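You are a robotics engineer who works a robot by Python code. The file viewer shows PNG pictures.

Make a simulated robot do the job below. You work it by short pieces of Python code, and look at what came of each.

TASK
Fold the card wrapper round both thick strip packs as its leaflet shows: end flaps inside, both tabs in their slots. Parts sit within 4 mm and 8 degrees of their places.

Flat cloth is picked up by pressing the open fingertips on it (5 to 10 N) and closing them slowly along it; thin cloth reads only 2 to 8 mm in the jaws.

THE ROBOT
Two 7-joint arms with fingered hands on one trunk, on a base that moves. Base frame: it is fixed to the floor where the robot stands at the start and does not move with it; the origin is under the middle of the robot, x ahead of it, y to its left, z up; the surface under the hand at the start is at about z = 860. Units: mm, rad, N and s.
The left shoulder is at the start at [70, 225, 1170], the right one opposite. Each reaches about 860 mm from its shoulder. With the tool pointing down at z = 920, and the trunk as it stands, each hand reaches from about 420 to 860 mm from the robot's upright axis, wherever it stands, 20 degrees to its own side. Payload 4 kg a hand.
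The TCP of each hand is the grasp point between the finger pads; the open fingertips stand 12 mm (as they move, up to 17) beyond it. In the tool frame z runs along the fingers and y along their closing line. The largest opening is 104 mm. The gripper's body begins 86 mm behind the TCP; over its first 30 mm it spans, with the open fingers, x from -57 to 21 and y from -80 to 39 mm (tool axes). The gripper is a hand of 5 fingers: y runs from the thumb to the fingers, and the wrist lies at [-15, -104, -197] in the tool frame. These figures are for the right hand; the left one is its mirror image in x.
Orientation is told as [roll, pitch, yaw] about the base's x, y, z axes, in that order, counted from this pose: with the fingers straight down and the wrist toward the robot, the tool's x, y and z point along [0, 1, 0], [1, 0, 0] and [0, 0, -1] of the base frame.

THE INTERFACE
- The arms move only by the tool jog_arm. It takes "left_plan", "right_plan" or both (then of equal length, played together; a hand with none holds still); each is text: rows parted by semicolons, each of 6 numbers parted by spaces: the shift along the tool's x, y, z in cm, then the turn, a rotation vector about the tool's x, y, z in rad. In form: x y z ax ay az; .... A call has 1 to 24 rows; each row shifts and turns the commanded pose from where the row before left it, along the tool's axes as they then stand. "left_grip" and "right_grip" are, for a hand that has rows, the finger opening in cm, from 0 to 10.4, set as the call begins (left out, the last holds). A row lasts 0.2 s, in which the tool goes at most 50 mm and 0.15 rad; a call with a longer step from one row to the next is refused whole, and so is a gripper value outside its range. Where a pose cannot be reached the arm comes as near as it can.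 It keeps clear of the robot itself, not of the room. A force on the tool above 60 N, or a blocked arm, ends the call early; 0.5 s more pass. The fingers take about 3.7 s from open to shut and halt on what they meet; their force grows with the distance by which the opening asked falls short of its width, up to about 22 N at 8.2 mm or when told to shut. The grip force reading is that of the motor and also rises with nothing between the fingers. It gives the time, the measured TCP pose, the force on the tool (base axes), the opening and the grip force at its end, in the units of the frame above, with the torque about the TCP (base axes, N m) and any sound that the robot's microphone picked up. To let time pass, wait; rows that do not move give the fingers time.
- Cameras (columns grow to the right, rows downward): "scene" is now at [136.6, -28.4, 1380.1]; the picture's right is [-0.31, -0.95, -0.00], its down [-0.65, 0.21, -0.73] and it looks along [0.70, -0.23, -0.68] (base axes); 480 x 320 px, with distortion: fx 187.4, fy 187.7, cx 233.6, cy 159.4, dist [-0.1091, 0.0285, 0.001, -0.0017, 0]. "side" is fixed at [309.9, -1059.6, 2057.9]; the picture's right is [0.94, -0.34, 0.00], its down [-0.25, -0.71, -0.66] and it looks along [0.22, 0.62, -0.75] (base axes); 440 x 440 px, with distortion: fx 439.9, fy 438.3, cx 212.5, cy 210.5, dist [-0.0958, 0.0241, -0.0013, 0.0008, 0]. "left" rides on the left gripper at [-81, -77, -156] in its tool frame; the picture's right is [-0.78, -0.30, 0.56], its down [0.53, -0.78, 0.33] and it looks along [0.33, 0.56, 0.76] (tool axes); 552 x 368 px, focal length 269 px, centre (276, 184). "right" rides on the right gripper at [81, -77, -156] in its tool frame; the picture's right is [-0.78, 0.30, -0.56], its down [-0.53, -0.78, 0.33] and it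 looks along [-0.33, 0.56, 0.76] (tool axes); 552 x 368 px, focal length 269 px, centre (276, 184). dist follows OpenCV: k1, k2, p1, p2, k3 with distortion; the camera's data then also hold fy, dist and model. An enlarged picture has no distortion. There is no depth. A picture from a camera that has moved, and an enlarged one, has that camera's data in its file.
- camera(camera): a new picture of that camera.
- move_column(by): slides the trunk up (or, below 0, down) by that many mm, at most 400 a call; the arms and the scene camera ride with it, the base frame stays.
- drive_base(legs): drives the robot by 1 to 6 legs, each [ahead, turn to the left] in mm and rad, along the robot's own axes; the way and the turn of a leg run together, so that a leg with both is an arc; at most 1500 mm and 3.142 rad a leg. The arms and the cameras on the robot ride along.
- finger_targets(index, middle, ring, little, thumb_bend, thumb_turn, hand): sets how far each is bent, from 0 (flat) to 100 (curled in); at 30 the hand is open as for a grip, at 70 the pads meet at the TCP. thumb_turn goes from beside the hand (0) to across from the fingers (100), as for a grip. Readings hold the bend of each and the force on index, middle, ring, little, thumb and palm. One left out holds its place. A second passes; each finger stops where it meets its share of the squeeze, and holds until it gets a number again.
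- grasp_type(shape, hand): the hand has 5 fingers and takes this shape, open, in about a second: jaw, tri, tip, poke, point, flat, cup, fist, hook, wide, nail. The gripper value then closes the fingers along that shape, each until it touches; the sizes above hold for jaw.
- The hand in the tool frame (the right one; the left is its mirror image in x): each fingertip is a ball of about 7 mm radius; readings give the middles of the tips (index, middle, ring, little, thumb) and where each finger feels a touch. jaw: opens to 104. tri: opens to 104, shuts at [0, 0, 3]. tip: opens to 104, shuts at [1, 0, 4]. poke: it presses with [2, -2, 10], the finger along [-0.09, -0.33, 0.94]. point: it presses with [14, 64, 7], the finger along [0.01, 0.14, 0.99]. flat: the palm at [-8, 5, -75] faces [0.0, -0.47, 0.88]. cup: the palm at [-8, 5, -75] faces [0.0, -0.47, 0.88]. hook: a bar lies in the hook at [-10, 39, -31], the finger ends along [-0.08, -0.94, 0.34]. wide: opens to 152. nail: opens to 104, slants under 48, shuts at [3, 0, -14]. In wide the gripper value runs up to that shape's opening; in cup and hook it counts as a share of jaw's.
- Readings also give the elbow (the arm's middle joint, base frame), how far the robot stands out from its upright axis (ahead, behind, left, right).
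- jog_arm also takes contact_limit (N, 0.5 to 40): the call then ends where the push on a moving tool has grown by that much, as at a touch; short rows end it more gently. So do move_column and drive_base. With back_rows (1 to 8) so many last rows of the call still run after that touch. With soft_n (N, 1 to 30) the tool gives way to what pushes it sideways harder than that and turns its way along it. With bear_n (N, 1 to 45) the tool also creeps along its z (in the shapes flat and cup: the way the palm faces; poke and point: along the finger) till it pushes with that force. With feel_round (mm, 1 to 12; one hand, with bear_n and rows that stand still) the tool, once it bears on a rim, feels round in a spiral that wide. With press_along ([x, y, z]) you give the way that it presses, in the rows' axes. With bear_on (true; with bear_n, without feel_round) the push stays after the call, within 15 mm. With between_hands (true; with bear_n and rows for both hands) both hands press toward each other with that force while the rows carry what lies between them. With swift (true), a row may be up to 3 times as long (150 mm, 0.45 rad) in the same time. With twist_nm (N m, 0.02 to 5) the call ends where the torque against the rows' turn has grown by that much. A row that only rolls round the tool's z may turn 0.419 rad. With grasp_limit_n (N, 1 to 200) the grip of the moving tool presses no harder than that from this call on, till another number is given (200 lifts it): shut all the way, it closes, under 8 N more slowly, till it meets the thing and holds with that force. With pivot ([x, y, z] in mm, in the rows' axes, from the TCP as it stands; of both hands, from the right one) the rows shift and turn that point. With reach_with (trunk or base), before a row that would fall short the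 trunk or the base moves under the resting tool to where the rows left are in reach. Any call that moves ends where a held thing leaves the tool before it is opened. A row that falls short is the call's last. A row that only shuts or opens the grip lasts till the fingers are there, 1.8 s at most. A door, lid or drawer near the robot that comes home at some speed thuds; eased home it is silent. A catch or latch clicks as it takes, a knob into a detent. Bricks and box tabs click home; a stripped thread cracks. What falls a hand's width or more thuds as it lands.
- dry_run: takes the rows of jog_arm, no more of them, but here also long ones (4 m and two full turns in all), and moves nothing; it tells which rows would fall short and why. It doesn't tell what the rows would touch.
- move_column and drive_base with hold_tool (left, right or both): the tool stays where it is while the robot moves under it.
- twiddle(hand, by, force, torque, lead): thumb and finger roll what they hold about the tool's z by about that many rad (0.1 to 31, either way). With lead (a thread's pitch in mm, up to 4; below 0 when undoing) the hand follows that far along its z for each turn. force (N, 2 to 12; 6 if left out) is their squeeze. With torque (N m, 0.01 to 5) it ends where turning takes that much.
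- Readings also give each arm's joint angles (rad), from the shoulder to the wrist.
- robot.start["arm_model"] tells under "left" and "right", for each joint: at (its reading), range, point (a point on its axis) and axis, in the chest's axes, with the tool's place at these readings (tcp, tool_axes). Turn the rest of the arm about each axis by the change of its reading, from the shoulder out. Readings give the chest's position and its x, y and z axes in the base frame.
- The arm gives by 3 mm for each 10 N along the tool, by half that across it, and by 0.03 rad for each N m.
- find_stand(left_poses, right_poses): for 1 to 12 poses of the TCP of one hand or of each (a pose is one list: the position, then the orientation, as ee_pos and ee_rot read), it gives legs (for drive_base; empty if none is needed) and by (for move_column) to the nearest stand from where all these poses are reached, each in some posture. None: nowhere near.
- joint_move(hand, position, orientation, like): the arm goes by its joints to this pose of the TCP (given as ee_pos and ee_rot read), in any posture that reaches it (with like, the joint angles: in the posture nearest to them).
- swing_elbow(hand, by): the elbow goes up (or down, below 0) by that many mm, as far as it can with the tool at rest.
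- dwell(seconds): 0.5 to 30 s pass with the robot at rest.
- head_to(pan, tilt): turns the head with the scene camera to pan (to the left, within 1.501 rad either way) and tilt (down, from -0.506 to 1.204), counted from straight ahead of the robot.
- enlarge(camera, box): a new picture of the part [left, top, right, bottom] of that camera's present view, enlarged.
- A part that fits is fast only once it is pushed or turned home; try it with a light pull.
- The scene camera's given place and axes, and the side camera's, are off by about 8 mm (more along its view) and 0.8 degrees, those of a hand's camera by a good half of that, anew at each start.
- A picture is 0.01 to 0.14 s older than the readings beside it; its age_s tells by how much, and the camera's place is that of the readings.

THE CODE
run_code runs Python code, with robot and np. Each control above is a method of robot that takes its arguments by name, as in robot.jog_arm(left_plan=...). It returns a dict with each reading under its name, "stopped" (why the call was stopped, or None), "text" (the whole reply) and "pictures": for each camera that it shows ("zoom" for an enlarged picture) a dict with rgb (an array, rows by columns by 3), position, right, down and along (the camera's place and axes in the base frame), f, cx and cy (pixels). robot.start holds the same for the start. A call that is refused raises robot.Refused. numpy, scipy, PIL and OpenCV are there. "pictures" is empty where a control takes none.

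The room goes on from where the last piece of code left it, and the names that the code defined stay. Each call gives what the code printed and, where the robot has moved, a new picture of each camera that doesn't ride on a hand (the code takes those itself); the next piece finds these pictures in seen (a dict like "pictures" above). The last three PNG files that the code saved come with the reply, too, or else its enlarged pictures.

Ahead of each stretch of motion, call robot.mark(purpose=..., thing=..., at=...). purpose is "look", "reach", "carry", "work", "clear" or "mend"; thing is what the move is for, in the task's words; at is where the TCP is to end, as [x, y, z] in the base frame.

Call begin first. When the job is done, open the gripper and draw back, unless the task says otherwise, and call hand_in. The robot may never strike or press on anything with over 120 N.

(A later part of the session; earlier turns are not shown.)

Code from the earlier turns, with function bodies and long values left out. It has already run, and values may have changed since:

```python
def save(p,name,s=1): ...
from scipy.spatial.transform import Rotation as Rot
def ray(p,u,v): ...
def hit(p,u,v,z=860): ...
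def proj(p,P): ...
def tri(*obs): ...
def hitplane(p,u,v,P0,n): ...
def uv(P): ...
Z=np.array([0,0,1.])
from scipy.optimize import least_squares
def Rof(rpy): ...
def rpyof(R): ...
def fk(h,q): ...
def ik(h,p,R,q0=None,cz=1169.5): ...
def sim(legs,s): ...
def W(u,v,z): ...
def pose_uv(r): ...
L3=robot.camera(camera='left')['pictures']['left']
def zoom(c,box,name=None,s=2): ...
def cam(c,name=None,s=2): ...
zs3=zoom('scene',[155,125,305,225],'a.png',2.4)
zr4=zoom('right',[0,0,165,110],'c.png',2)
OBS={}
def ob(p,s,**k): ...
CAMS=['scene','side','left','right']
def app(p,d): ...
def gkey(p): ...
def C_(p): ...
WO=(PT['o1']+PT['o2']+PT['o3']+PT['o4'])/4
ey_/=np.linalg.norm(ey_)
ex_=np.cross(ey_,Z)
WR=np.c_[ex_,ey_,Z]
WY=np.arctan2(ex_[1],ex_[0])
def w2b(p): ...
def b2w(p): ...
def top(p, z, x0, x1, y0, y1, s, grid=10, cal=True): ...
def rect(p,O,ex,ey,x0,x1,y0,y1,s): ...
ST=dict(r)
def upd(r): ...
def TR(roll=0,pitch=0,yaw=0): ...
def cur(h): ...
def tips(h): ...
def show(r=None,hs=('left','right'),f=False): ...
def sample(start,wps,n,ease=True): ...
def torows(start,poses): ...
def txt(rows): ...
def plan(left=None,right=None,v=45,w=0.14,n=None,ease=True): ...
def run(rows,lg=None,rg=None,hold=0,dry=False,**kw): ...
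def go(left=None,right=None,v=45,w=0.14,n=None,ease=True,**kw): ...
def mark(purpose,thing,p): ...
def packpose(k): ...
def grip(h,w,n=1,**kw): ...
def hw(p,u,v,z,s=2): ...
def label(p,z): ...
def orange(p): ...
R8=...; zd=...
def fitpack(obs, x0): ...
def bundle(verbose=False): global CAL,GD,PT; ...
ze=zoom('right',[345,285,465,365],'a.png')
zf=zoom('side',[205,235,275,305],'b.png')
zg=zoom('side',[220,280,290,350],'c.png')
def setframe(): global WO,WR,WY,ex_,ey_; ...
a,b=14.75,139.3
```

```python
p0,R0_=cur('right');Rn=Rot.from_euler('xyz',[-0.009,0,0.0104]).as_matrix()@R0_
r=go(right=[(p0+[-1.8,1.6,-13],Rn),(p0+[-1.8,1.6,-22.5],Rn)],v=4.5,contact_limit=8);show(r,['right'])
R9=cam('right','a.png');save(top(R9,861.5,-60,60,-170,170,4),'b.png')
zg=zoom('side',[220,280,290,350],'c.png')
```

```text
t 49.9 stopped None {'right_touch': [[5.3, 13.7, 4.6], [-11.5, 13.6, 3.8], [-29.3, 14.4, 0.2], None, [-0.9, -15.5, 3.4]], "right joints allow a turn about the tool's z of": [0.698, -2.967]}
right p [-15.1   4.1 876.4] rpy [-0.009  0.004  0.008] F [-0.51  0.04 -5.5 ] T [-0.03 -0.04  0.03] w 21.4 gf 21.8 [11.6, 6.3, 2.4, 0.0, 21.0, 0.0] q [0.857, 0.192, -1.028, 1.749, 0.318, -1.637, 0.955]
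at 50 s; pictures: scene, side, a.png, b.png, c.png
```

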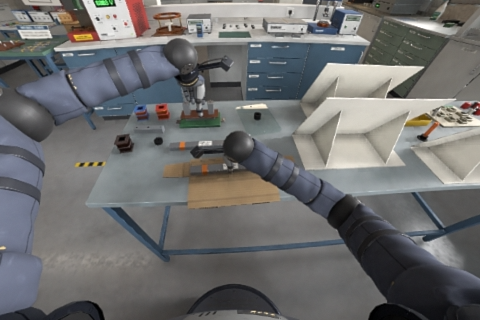

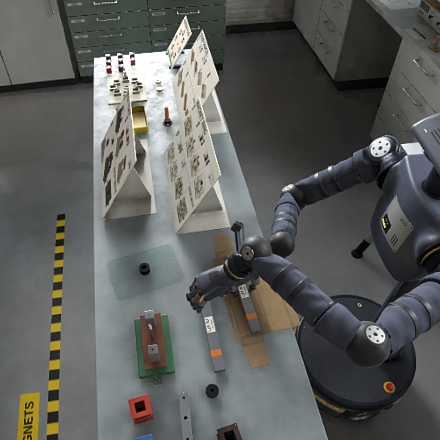

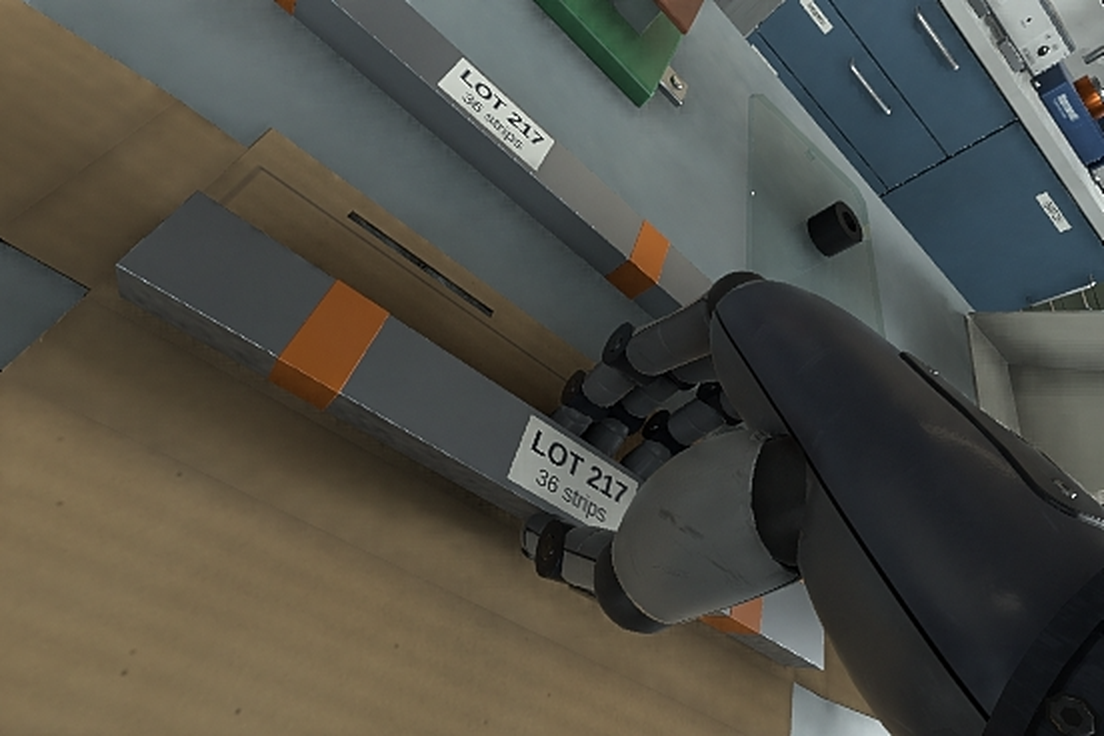

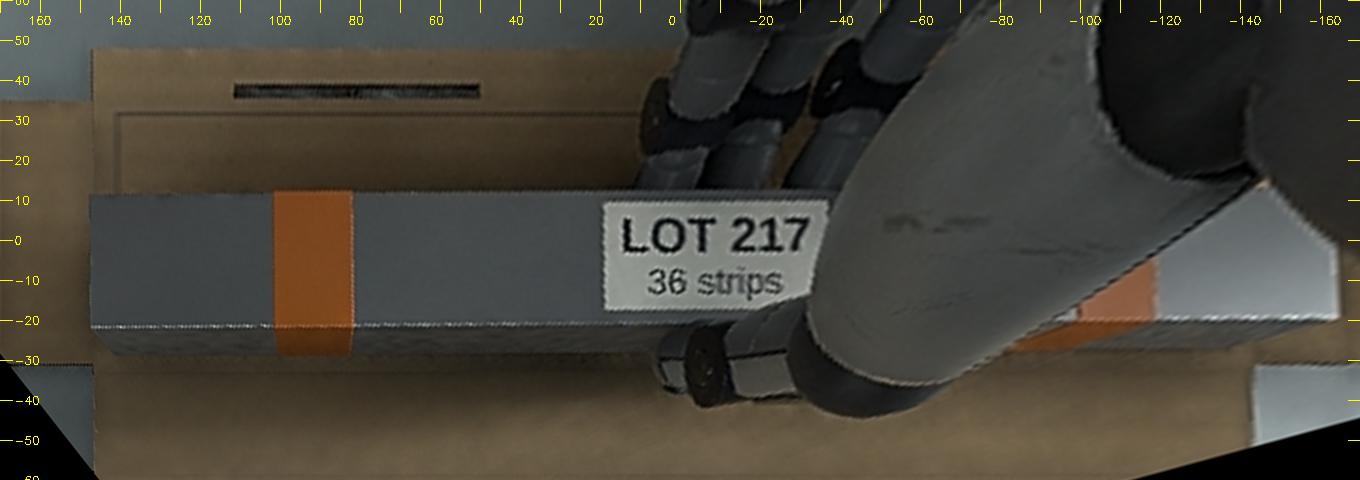

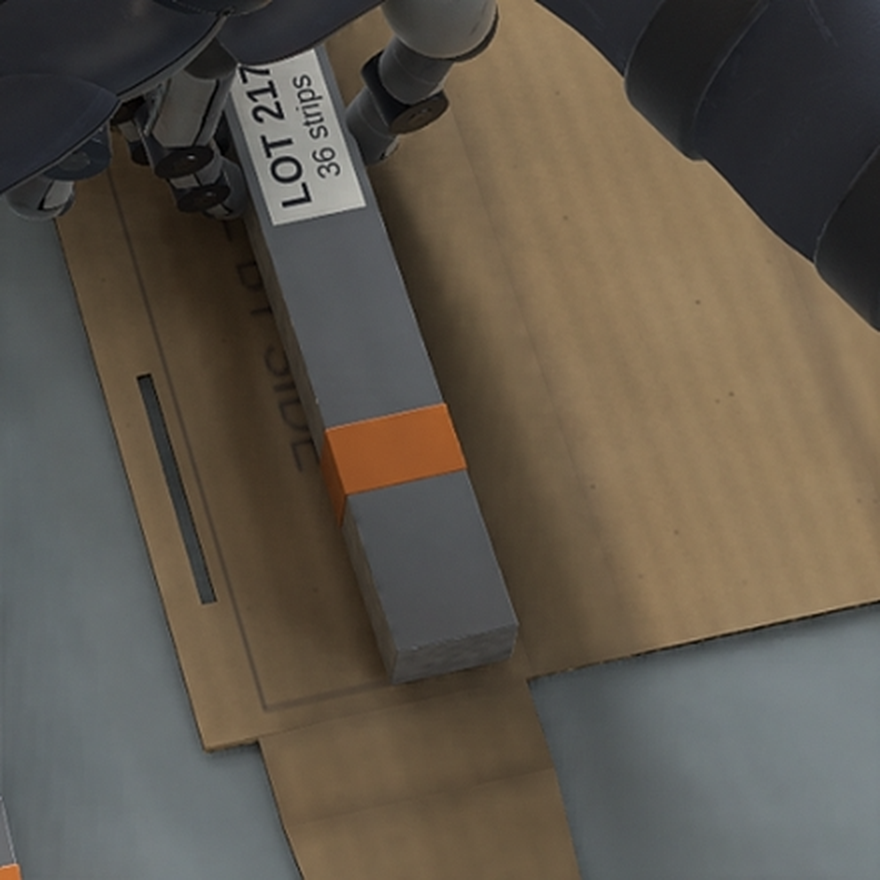

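```python
print(b2w(tri((C_(L3),838/2,307/2),(C_(zs3),1043/2.4,76/2.4),(C_(zr4),1040/2,120/2))[0]))
wait=[-25,-190,925]
mark('clear','first thick strip pack',wait)
r=run({'right':np.array([[0,0,0.08,0,0,0],[0,0,0.04,0,0,0]])},rg=48,hold=4);show(r,['right'])
p0,R0_=cur('right');pA=[110.5,86.0,874.3]
mark('reach','second thick strip pack',pA)
n=14
rr=torows(cur('right'),sample(cur('right'),[(p0+[0,-3,28],TR()),([-20,-70,922],TR()),(wait,TR())],9))
ll=torows(cur('left'),sample(cur('left'),[([110.5,86,930],TR(yaw=-0.026)),(pA,TR(yaw=-0.026))],9))
r=run({'right':np.r_[rr,np.zeros((4,6))],'left':np.r_[np.zeros((4,6)),ll]});show(r,f=True)
L5=cam('left','a.png');save(top(L5,878,60,160,-70,240,4),'b.png')
```

```text
[ 147.24 -274.93  861.27]
t 53.0 stopped None {'left_mean force': [-0.03, -0.19, 0.24], 'right_mean force': [-0.48, 0.1, 1.6], 'right_touch': [[10.1, 32.9, 12.4], None, None, None, None], "right joints allow a turn about the tool's z of": [0.698, -2.967]}
right p [-14.3   3.4 873.6] rpy [-0.008 -0.001  0.01 ] F [ 1.38 -0.54  2.5 ] T [-0.   -0.07 -0.02] w 48.5 gf 0.1 [2.2, 0.1, 0.1, 0.0, 0.0, 0.0] q [0.85, 0.197, -1.028, 1.754, 0.312, -1.632, 0.956]
t 56.5 stopped None {"left joints allow a turn about the tool's z of": [0.698, -1.571], "right joints allow a turn about the tool's z of": [2.094, -3.665]}
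left p [107.4  84.9 875.9] rpy [-0.003 -0.005 -0.029] F [ 0.03  0.61 -0.1 ] T [0.03 0.01 0.01] w 53.7 gf 0.0 [0.0, 0.0, 0.0, 0.0, 0.0, 0.1] q [1.473, 0.494, -1.724, 1.48, -2.276, 1.112, -1.847]
  tips tool [[-5.7, 34.0, 4.0], [10.2, 34.5, 4.0], [26.8, 33.5, 0.0], [43.5, 37.2, -11.5], [0.4, -33.6, 2.6]] bend [49.0, 49.0, 49.0, 49.0, 50.0, 100.0] 
  tips w [[141.2, 78.2, 872.1], [142.2, 94.0, 872.0], [141.7, 110.7, 876.0], [145.8, 127.3, 887.5], [73.8, 86.2, 873.1]] elbow [-150.2   364.72 1139.  ]
right p [ -25.9 -188.6  925.4] rpy [ 0.001 -0.002 -0.   ] F [-0.01  0.1  -0.9 ] T [-0.01 -0.    0.  ] w 48.0 gf 0.0 [0.1, 0.0, 0.0, 0.0, 0.1, 0.0] q [0.841, 0.703, -0.796, 1.988, 0.667, -1.536, 0.778]
  tips tool [[5.6, 30.3, 3.3], [-10.6, 31.7, 4.2], [-27.3, 30.7, -0.2], [-42.0, 33.6, -12.1], [0.8, -32.3, 2.6]] bend [52.0, 51.0, 52.0, 52.0, 51.0, 100.0] 
  tips w [[4.4, -183.0, 922.2], [5.8, -199.2, 921.3], [4.8, -215.9, 925.6], [7.6, -230.6, 937.5], [-58.2, -187.7, 922.7]] elbow [-329.62 -411.19 1007.2 ]
at 57 s; pictures: scene, side, a.png, b.png
```

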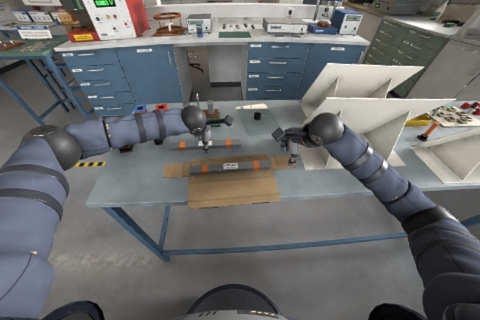

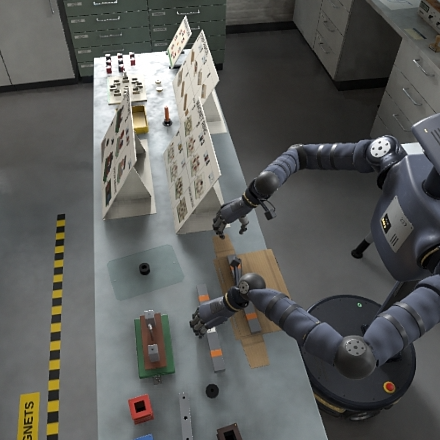

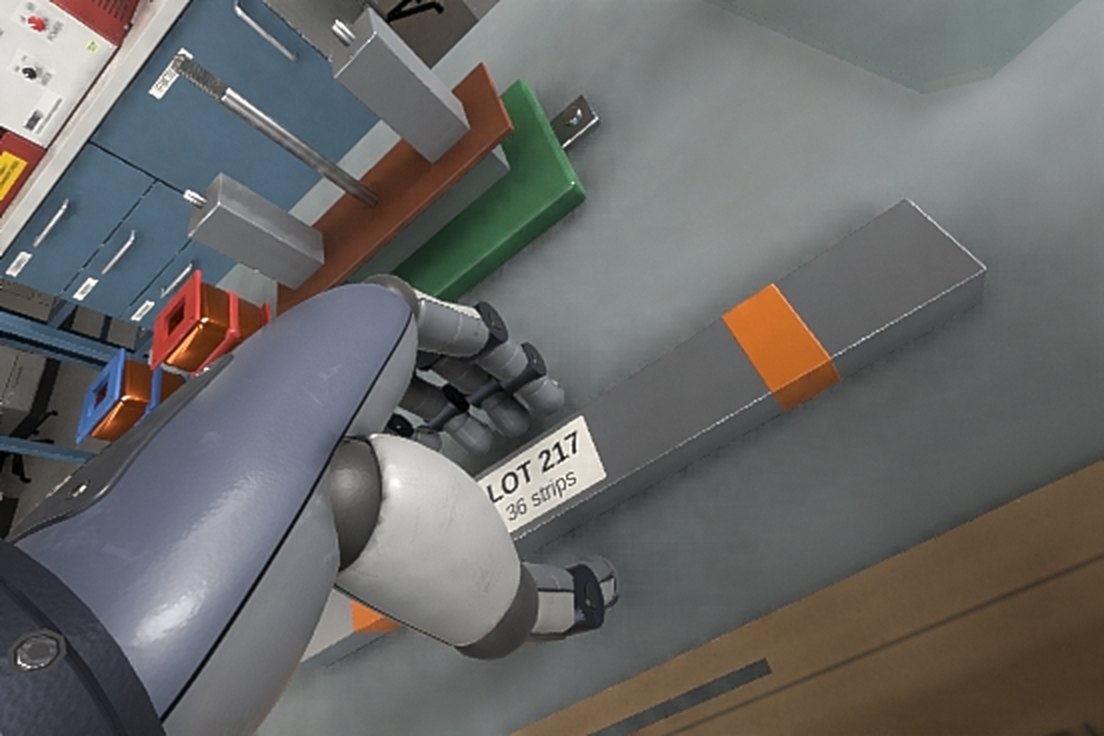

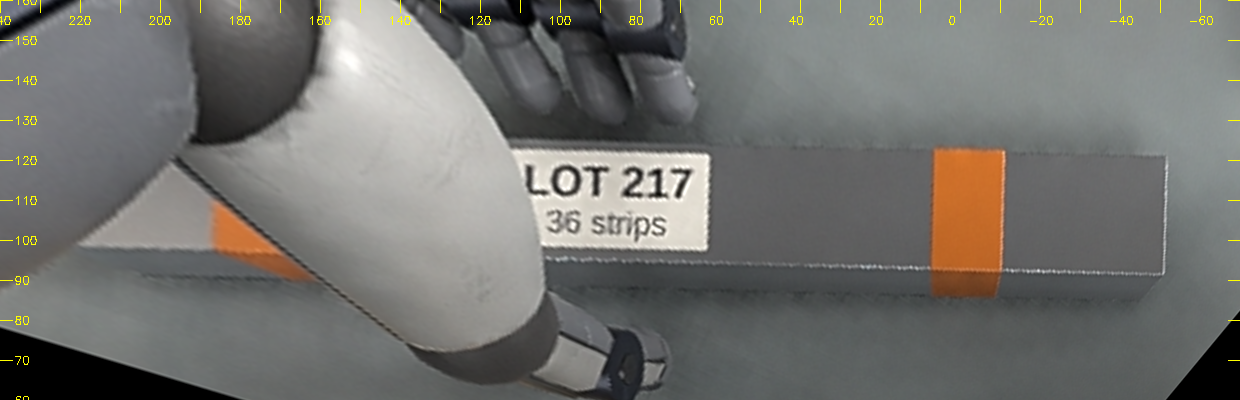

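```python
ob(L5,2,Alf=(906,198),Aln=(987,268),aLf=(582,415),aLn=(606,476))
meas=cur
def meas(h): return b2w(ST[h+'_ee_pos']),WR.T@Rof(ST[h+'_ee_rot'])
CMD={h:meas(h) for h in ('left','right')}
def cur(h): return CMD[h][0].copy(),CMD[h][1].copy()
def tips(h):
    p,R=meas(h);return p+np.array(ST[h+'_fingertips'])@R.T
def show(r=None,hs=('left','right'),f=False):
    if r is not None:
        print('t',r.get('t'),'stopped',r['stopped'],{k:v for k,v in r.items() if k not in robot.start and 'allow' not in k})
    for h in hs:
        p,R=meas(h);print(h,'p',p.round(1),'cmd',CMD[h][0].round(1),'rpy',np.array2string(rpyof(R),precision=3),'F',np.array(ST[h+'_wrist_force'])@WR,'T',np.array(ST[h+'_ft_torque'])@WR,'w',ST[h+'_grip_width'],'gf',ST[h+'_grasp_force'],ST[h+'_finger forces'],'q',ST[h+'_joint angles'])
        if f: print('  tips tool',ST[h+'_fingertips'],'bend',ST[h+'_bend'],'\n  tips w',tips(h).round(1).tolist(),'elbow',b2w(ST[h+'_elbow']))
        if r is not None and r.get(h+'_touch'): print('  touch w',[None if t is None else (p+R@t).round(1).tolist() for t in r[h+'_touch']])
def run(rows,lg=None,rg=None,hold=0,dry=False,**kw):
    a={h+'_plan':txt(np.r_[x,np.zeros((hold,6))]) for h,x in rows.items()}
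    if dry: print(robot.dry_run(**a)['text']);return
    if lg is not None:a['left_grip']=lg/10
    if rg is not None:a['right_grip']=rg/10
    r=upd(robot.jog_arm(**a,**kw))
    for h,x in rows.items():
        p,R=CMD[h]
        for row in x: p=p+R@row[:3]*10;R=R@Rot.from_rotvec(row[3:]).as_matrix()
        q,S=meas(h)
        if r['stopped'] or 'bear_n' in kw or np.linalg.norm(p-q)>8: p,R=q,S
        elif np.linalg.norm(r[h+'_wrist_force'])<2: p=p+0.3*(q-p);R=Rot.from_rotvec(0.3*Rot.from_matrix(S@R.T).as_rotvec()).as_matrix()@R
        CMD[h]=(p,R)
    return r
r=go(left=[([110.4,86.2,874.8],TR(yaw=-0.026))],n=2,lg=0,hold=5);show(r,['left'],f=True)
mark('carry','second thick strip pack onto the wrapper',[37,-2.5,876])
p0,R0_=cur('left');L6=cam('left')
if r['left_grasp_force']>18:
    r=go(left=[(p0+[-3,-3,20],TR(yaw=-0.026))],v=9);show(r,['left'])
    L7=cam('left','a.png')
    t=r.get('left_touch');ok=(not r['stopped']) and t and sum(x is not None for x in t)>=3 and t[4] is not None and np.linalg.norm(r['left_ft_torque'])<0.12
    print(ok,orange(L5),orange(L6),orange(L7))
    if ok and np.linalg.norm(orange(L6)-orange(L7))<6:
        r=go(left=[([70,38,897],TR(yaw=-0.012)),([37,-2.5,891],TR())],v=30);show(r,f=True)
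        L8=cam('left','a.png');R10=cam('right','b.png');zh=zoom('scene',[175,140,285,195],'c.png',2.6)
```

```text
t 58.4 stopped None {'left_mean force': [-0.57, -0.11, 0.31], 'left_touch': [[-4.4, 14.9, 4.0], [10.9, 14.0, 4.1], [26.7, 14.1, 1.8], None, [-0.5, -16.3, 3.2]], 'right_mean force': [-0.12, -0.01, -0.06]}
left p [110.6  84.4 873.5] cmd [110.5  85.6 874.4] rpy [ 0.001  0.003 -0.032] F [0.01 0.71 0.6 ] T [ 0.04 -0.05 -0.13] w 23.1 gf 22.1 [9.8, 6.7, 3.3, 0.1, 19.7, 0.0] q [1.471, 0.489, -1.723, 1.456, -2.262, 1.101, -1.869]
  tips tool [[-4.6, 19.3, 3.9], [10.7, 19.2, 4.1], [27.1, 18.8, -0.2], [43.1, 15.5, -11.8], [0.2, -20.2, 2.7]] bend [61.0, 61.0, 61.0, 65.0, 60.0, 100.0] 
  tips w [[129.7, 79.1, 869.5], [130.1, 94.4, 869.4], [130.2, 110.8, 873.7], [127.5, 126.9, 885.3], [90.4, 85.2, 870.9]] elbow [-149.79  363.86 1138.1 ]
  touch w [[125.3, 79.5, 869.5], [124.9, 94.8, 869.4], [125.5, 110.6, 871.7], None, [94.3, 84.4, 870.3]]
t 60.1 stopped None {'left_touch': [[-6.0, 14.3, 3.9], [11.1, 13.4, 3.7], [26.9, 11.8, -0.4], None, [-1.7, -15.2, 2.6]]}
left p [109.2  82.1 894.7] cmd [107.5  82.6 894.4] rpy [ 0.002  0.002 -0.023] F [  0.72   0.69 -11.  ] T [-0.02 -0.03 -0.07] w 20.7 gf 21.7 [10.9, 6.0, 2.8, 0.0, 19.9, 0.0] q [1.504, 0.49, -1.709, 1.485, -2.239, 1.145, -1.864]
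  touch w [[123.4, 75.8, 890.8], [122.9, 92.9, 891.0], [121.7, 108.7, 895.1], None, [94.0, 80.7, 892.1]]
True [389.71 173.24] [393.07 175.04] [384.47 162.9 ]
at 60 s; pictures: scene, side, a.png
```

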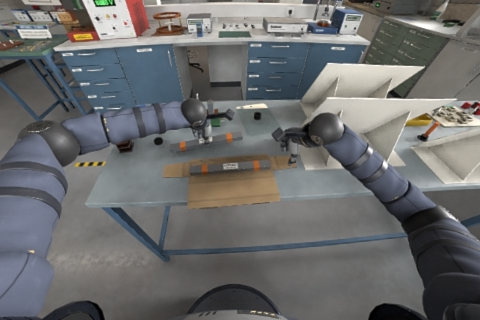

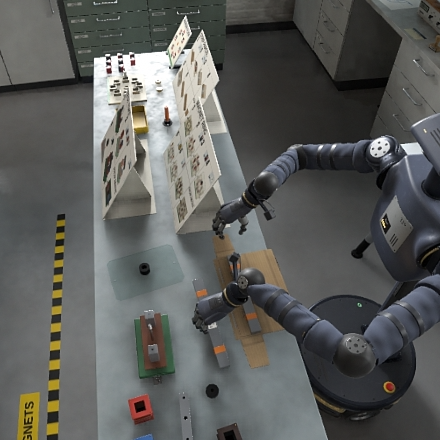

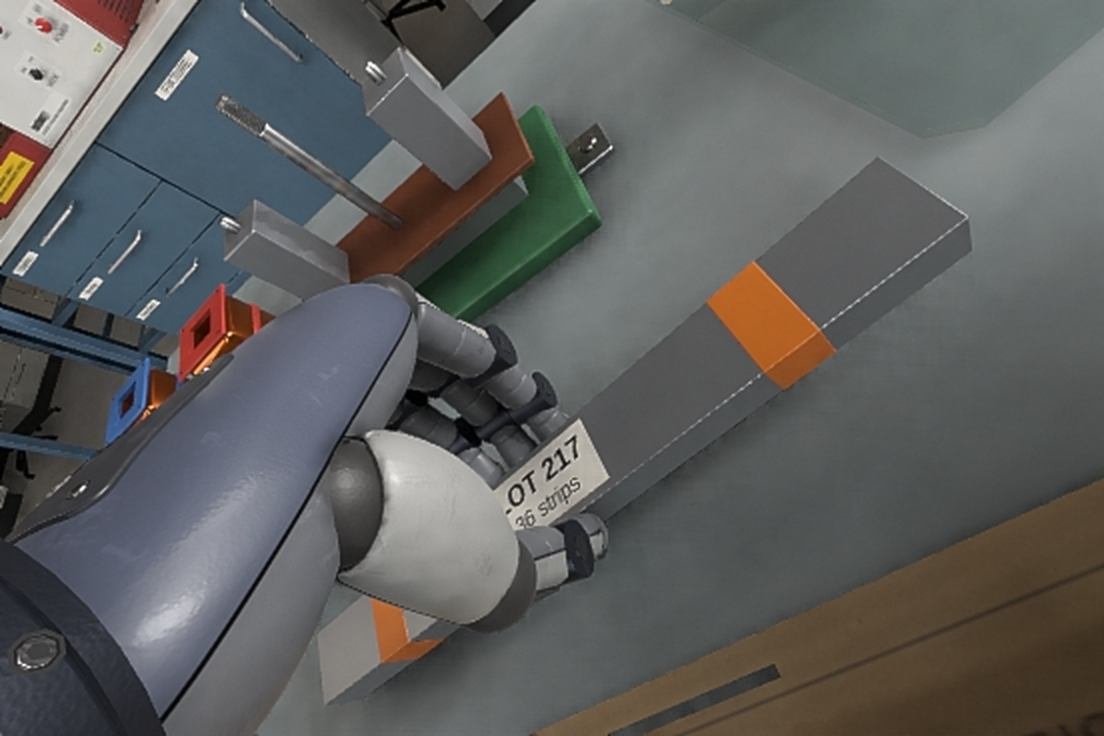

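```python
bundle();setframe()
zi=zoom('side',[175,272,275,372],'a.png');zj=zoom('scene',[160,120,250,165],'b.png',2.6)
```

```text
rms 0.5218056868561152
scene [-3.33 -1.02 -9.84] [ 0.3  -0.32 -0.44]
side [ 7.21  0.88 -2.81] [-0.2   0.58  0.21]
left [ 0.46 -1.76  4.05] [ 0.54 -0.09 -0.2 ]
right [-3.86 -3.83  4.97] [-0.12 -0.4   0.17]
[ 635.14 -442.74    0.  ] 3.0192192164163263
at 60 s; pictures: a.png, b.png
```

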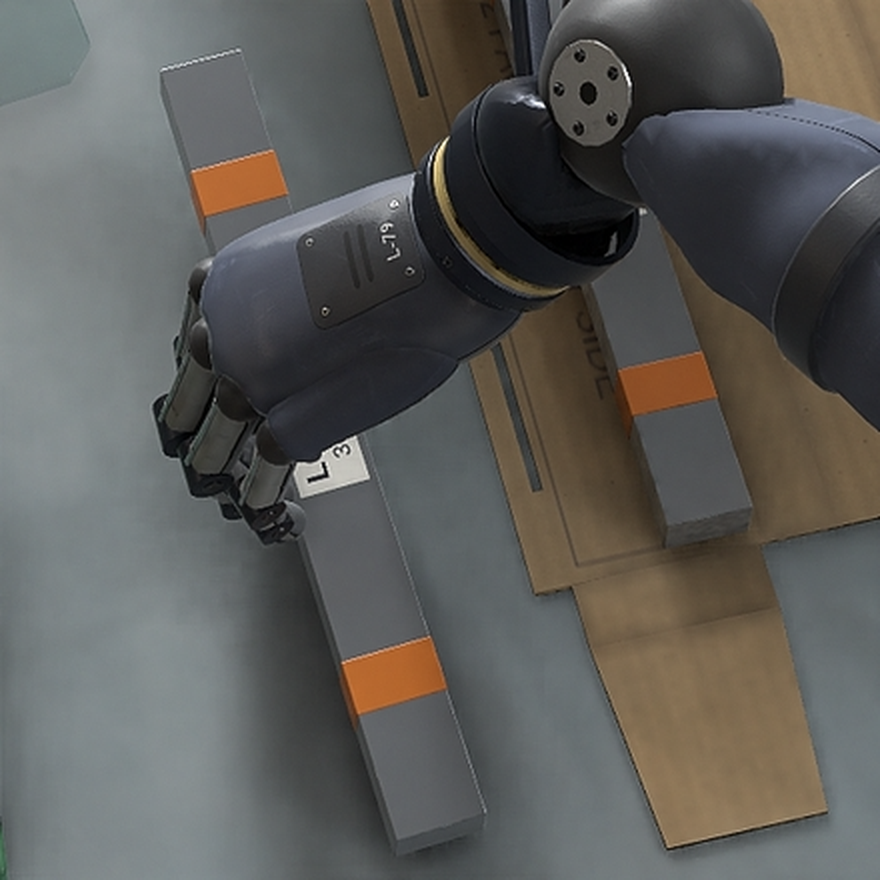

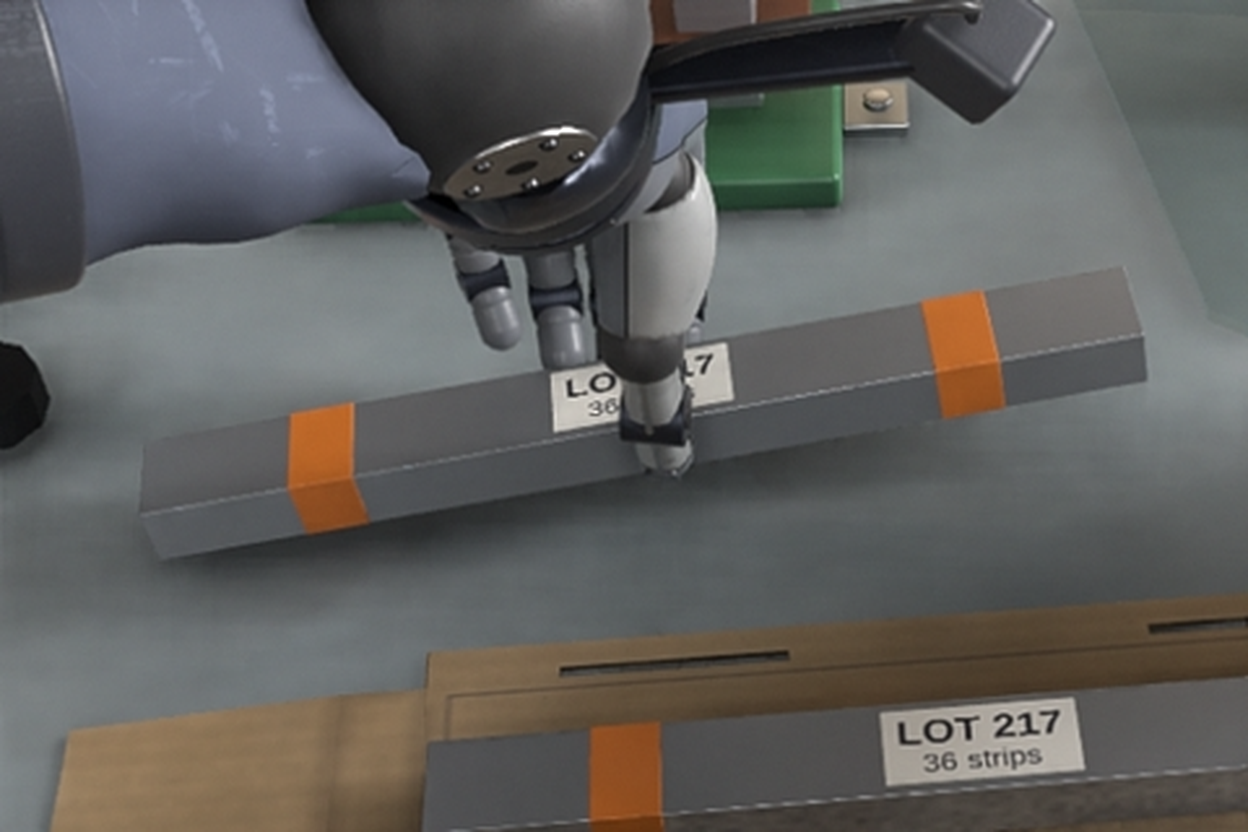

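```python
a,b=14.75,139.3
x=fitpack([(L7,2,(a,-b,0),(877,157)),(L7,2,(-a,-b,0),(968,217)),(L7,2,(-a,-b,-18),(971,248)),(L7,2,(12,-25,.3),(581,419)),(L7,2,(-12,-25,.3),(610,477)),(L7,2,(-a,b,0),(324,705)),
 (zi,2,(a,-b,0),(161,70)),(zi,2,(-a,-b,0),(240,49)),(zi,2,(a,b,0),(394,838)),(zi,2,(-a,b,0),(486,811)),
 (zj,2.6,(a,-b,0),(1124,267)),(zj,2.6,(-a,-b,0),(1144,334)),(zj,2.6,(a,b,0),(143,443)),(zj,2.6,(-a,b,0),(140,514))],[108,85,898])
p0,R0_=meas('left');Mp=Rot.from_euler('xyz',[x[3],0,x[5]]).as_matrix()
Rn=Mp.T@R0_;off=Mp.T@(p0-x[:3]);print(off,rpyof(Rn))
tA=np.array([37,0,879.5+13])+off
Rm=Rot.from_rotvec(0.6*Rot.from_matrix(Mp.T).as_rotvec()).as_matrix()@R0_
r=go(left=[([72,36,896],Rm),(tA,Rn)],v=22);show(r,f=True)
L8=cam('left','a.png');R10=cam('right','b.png');zh=zoom('scene',[175,140,285,195],'c.png',2.6)
```

```text
pack [107.89  84.31 895.67] [-0.0896  0.0068  0.0683] res [0.5 0.6 1.2 0.6 0.6 0.5 0.3 0.2 0.8 0.4 1.  1.  1.8 0.6]
[ 1.19 -2.2  -1.17] [ 0.09  0.01 -0.09]
t 61.8 stopped None {'left_touch': [[-4.1, 15.4, 4.1], [10.6, 13.8, 3.9], [26.5, 12.6, 1.0], None, [0.4, -16.2, 2.8]]}
left p [ 41.8  -3.4 892.1] cmd [ 38.2  -2.2 891.3] rpy [ 0.096  0.012 -0.087] F [ -0.1    0.79 -11.2 ] T [-0.08 -0.04  0.04] w 20.6 gf 22.4 [11.1, 6.7, 3.0, 0.1, 20.7, 0.0] q [1.52, 0.29, -1.744, 1.571, -2.276, 1.34, -1.724]
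  tips tool [[-4.6, 19.3, 3.9], [10.8, 18.3, 4.4], [27.0, 17.8, 1.0], [43.1, 14.6, -12.7], [-0.5, -20.3, 3.5]] bend [61.0, 61.0, 62.0, 65.0, 61.0, 100.0] 
  tips w [[60.6, -9.2, 887.5], [60.9, 6.2, 888.5], [61.9, 22.0, 893.5], [60.1, 36.9, 908.7], [21.5, -1.8, 888.8]] elbow [-133.49  300.11 1150.2 ]
  touch w [[56.7, -8.4, 887.4], [56.4, 6.3, 889.1], [56.6, 21.9, 893.5], None, [25.7, -1.3, 889.5]]
right p [ -25.3 -188.1  925.6] cmd [ -25.9 -188.6  925.4] rpy [ 0.001  0.    -0.   ] F [-0.51  0.04  0.1 ] T [-0.01 -0.    0.  ] w 48.0 gf 0.1 [0.0, 0.1, 0.0, 0.0, 0.0, 0.1] q [0.841, 0.703, -0.796, 1.988, 0.667, -1.536, 0.778]
  tips tool [[5.6, 30.3, 3.3], [-10.6, 31.7, 4.2], [-27.3, 30.7, -0.2], [-42.0, 33.6, -12.1], [0.8, -32.3, 2.6]] bend [52.0, 51.0, 52.0, 52.0, 51.0, 100.0] 
  tips w [[5.0, -182.5, 922.3], [6.4, -198.7, 921.4], [5.4, -215.4, 925.8], [8.3, -230.2, 937.7], [-57.6, -187.3, 923.0]] elbow [-329.37 -411.62 1006.3 ]
at 62 s; pictures: scene, side, a.png, b.png, c.png
```

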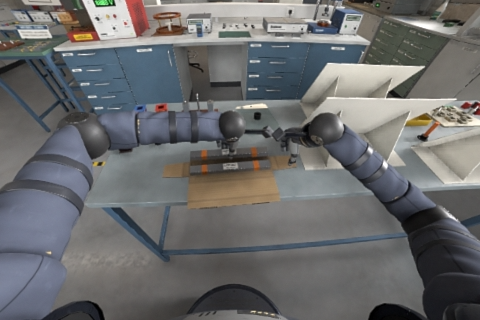

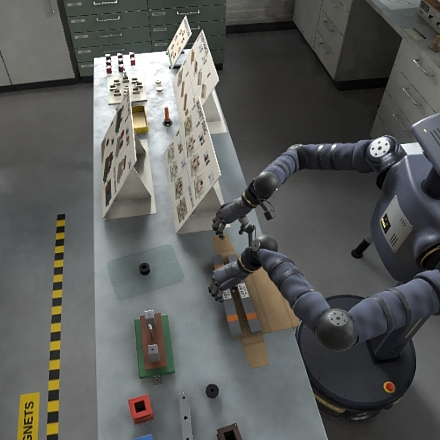

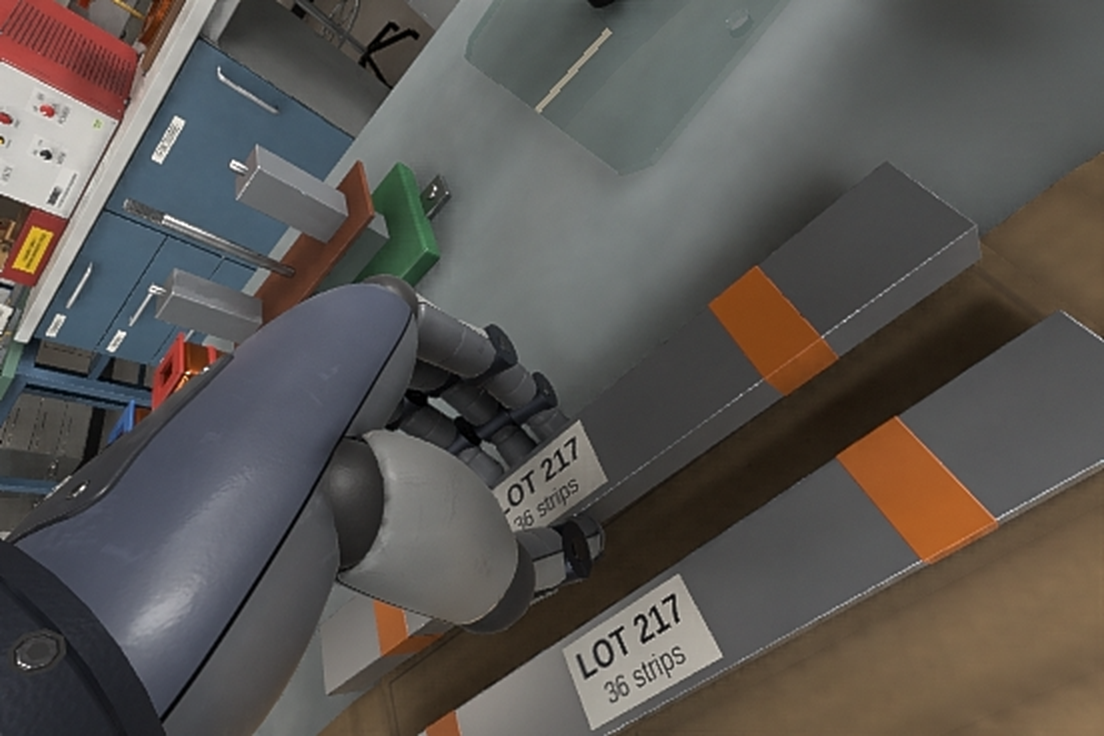

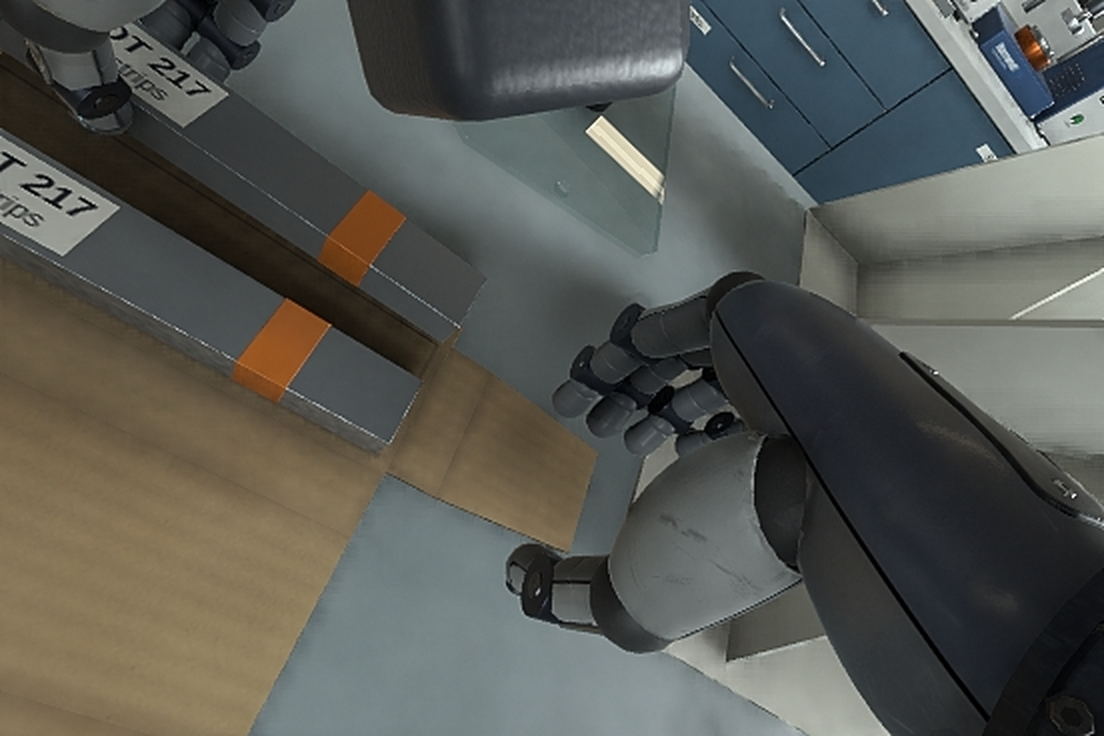

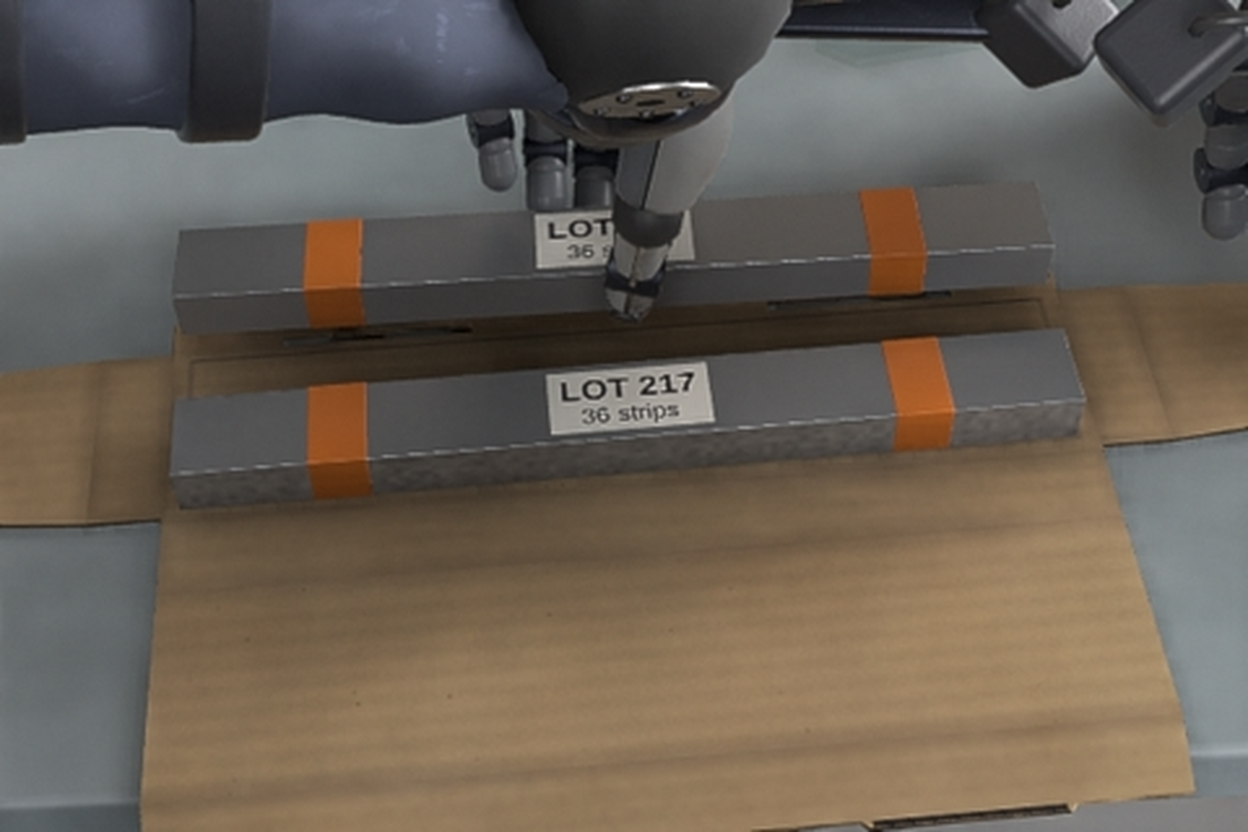

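```python
ob(R10,2,il=(387,474),fl1=(598,455),fl2=(568,551),o1=(439,340),B2lf=(421,379),B2ln=(389,444),b2Lf=(120,207),b2Ln=(62,256),A2lf=(486,280),A2ln=(459,327),a2Lf=(227,93),a2Ln=(183,126))
ob(L8,2,B2lf=(1060,310),b2Lf=(680,573),b2Ln=(722,655),b2Rf=(562,650),b2Rn=(593,729),A2lf=(886,161),A2ln=(977,224),a2Lf=(579,420),a2Ln=(608,479),A2rn=(327,695),o3=(385,684))
ob(zh,2.6,il=(1103,446),ir=(161,519),o1=(1042,298),o3=(192,361),B2lf=(1064,328),B2ln=(1085,399),b2Lf=(706,362),b2Ln=(715,422),b2Rf=(546,375),b2Rn=(551,435),A2lf=(1036,182),A2ln=(1055,245),A2rn=(173,296),a2Lf=(690,210),a2Ln=(694,259))
OBS['a2Lf']=OBS['a2Lf'][:2]
bundle();setframe()
for n in PT:
    if n[1]=='2' and n[0] in 'AaBb': print(n,b2w(PT[n]))
xA=fitpack([(L8,2,(a,-b,0),(886,161)),(L8,2,(-a,-b,0),(977,224)),(L8,2,(12,-25,.3),(579,420)),(L8,2,(-12,-25,.3),(608,479)),(L8,2,(-a,b,0),(327,695)),(R10,2,(a,-b,0),(486,280)),(R10,2,(-a,-b,0),(459,327)),(R10,2,(12,-25,.3),(227,93)),(R10,2,(-12,-25,.3),(183,126)),
 (zh,2.6,(a,-b,0),(1036,182)),(zh,2.6,(-a,-b,0),(1055,245)),(zh,2.6,(a,b,0),(179,231)),(zh,2.6,(-a,b,0),(173,296))],[40,0,893])
xB=fitpack([(L8,2,(a,-b,0),(1060,310)),(L8,2,(12,25,.3),(562,650)),(L8,2,(-12,25,.3),(593,729)),(R10,2,(a,-b,0),(421,379)),(R10,2,(-a,-b,0),(389,444)),
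 (zh,2.6,(a,-b,0),(1064,328)),(zh,2.6,(-a,-b,0),(1085,399)),(zh,2.6,(a,b,0),(175,399)),(zh,2.6,(-a,b,0),(169,475)),(zi,2,(a,b,0),(668,526)),(zi,2,(-a,b,0),(753,506))],[-15,0,879])
```

```text
rms 0.5247797932921333
scene [-3.4  -0.85 -9.75] [ 0.3  -0.31 -0.44]
side [ 7.43  0.7  -2.81] [-0.21  0.57  0.23]
left [ 0.09 -1.37  4.13] [ 0.58 -0.02 -0.22]
right [-4.01 -3.89  4.97] [-0.14 -0.4   0.15]
[ 634.95 -442.79    0.  ] 3.0192219374245357
B2lf [   0.4  -137.86  879.97]
B2ln [ -28.98 -138.35  879.76]
b2Lf [ -2.53 -24.08 879.46]
b2Ln [-26.24 -23.92 879.12]
A2lf [  53.27 -139.41  891.76]
A2ln [  22.45 -138.31  894.41]
a2Lf [ 52.94 -23.4  892.4 ]
a2Ln [ 28.87 -23.46 893.36]
b2Rf [ -2.99  26.08 879.59]
b2Rn [-26.45  25.94 878.87]
A2rn [ 29.72 140.26 892.04]
pack [ 40.69   0.89 893.21] [-0.0096  0.0146 -0.0278] res [0.4 0.3 0.4 0.5 0.5 1.2 0.4 0.6 0.5 0.2 0.4 0.5 0.4]
pack [-14.79   0.99 879.06] [0.     0.0002 0.0068] res [0.3 0.1 0.6 0.7 0.2 0.4 0.2 0.1 0.3 0.1 0.3]
at 62 s; pictures: none, as the robot has not moved
```

```python
p0,R0_=cur('left');Rn=Rot.from_euler('xyz',[0.01,-0.008,0.028]).as_matrix()@R0_
r=go(left=[(p0+[-1.2,-0.3,-9],Rn),(p0+[-1.2,-0.3,-17],Rn)],v=4.5,contact_limit=9);show(r,['left'])
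r=grip('left',34,2);show(r,['left'],f=True)
L9=cam('left','a.png');R11=cam('right','b.png');zh=zoom('scene',[175,140,285,195]);save(top(zh,879.5,-60,70,-170,170,4),'c.png')
```

```text
t 63.3 stopped None {'left_touch': [[-4.6, 14.0, 4.1], [11.7, 14.2, 3.2], [26.6, 13.3, 0.4], None, [-0.9, -15.7, 2.9]]}
left p [ 37.7  -4.5 877.1] cmd [ 37.   -2.5 874.3] rpy [ 0.102  0.005 -0.059] F [-0.85 -2.12 -7.9 ] T [-0.05 -0.03 -0.02] w 20.9 gf 21.8 [11.2, 6.4, 3.3, 0.0, 21.0, 0.1] q [1.497, 0.271, -1.763, 1.557, -2.304, 1.353, -1.679]
  touch w [[51.4, -9.5, 872.5], [52.6, 6.6, 875.0], [52.5, 21.1, 879.3], None, [22.0, -4.2, 874.2]]
t 65.1 stopped None {'left_mean force': [-0.25, 0.38, -0.86], 'right_mean force': [-0.21, 0.08, -0.08]}
left p [ 38.6  -2.6 875.7] cmd [ 37.5  -2.5 874.7] rpy [ 0.106  0.005 -0.058] F [ 0.05  0.41 -0.5 ] T [-0.02  0.01 -0.01] w 33.6 gf 0.1 [0.1, 0.0, 0.0, 0.0, 0.1, 0.1] q [1.494, 0.269, -1.765, 1.55, -2.306, 1.349, -1.682]
  tips tool [[-6.3, 23.6, 3.2], [11.3, 25.4, 3.6], [28.4, 24.2, 0.9], [41.6, 27.5, -11.8], [0.4, -24.8, 2.9]] bend [57.0, 56.0, 57.0, 57.0, 57.0, 100.0] 
  tips w [[61.7, -9.9, 871.7], [64.6, 7.5, 873.2], [64.4, 24.3, 877.7], [68.4, 35.8, 891.7], [13.8, -0.5, 873.0]] elbow [-135.91  289.49 1141.4 ]
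at 65 s; pictures: scene, side, a.png, b.png, c.png
```

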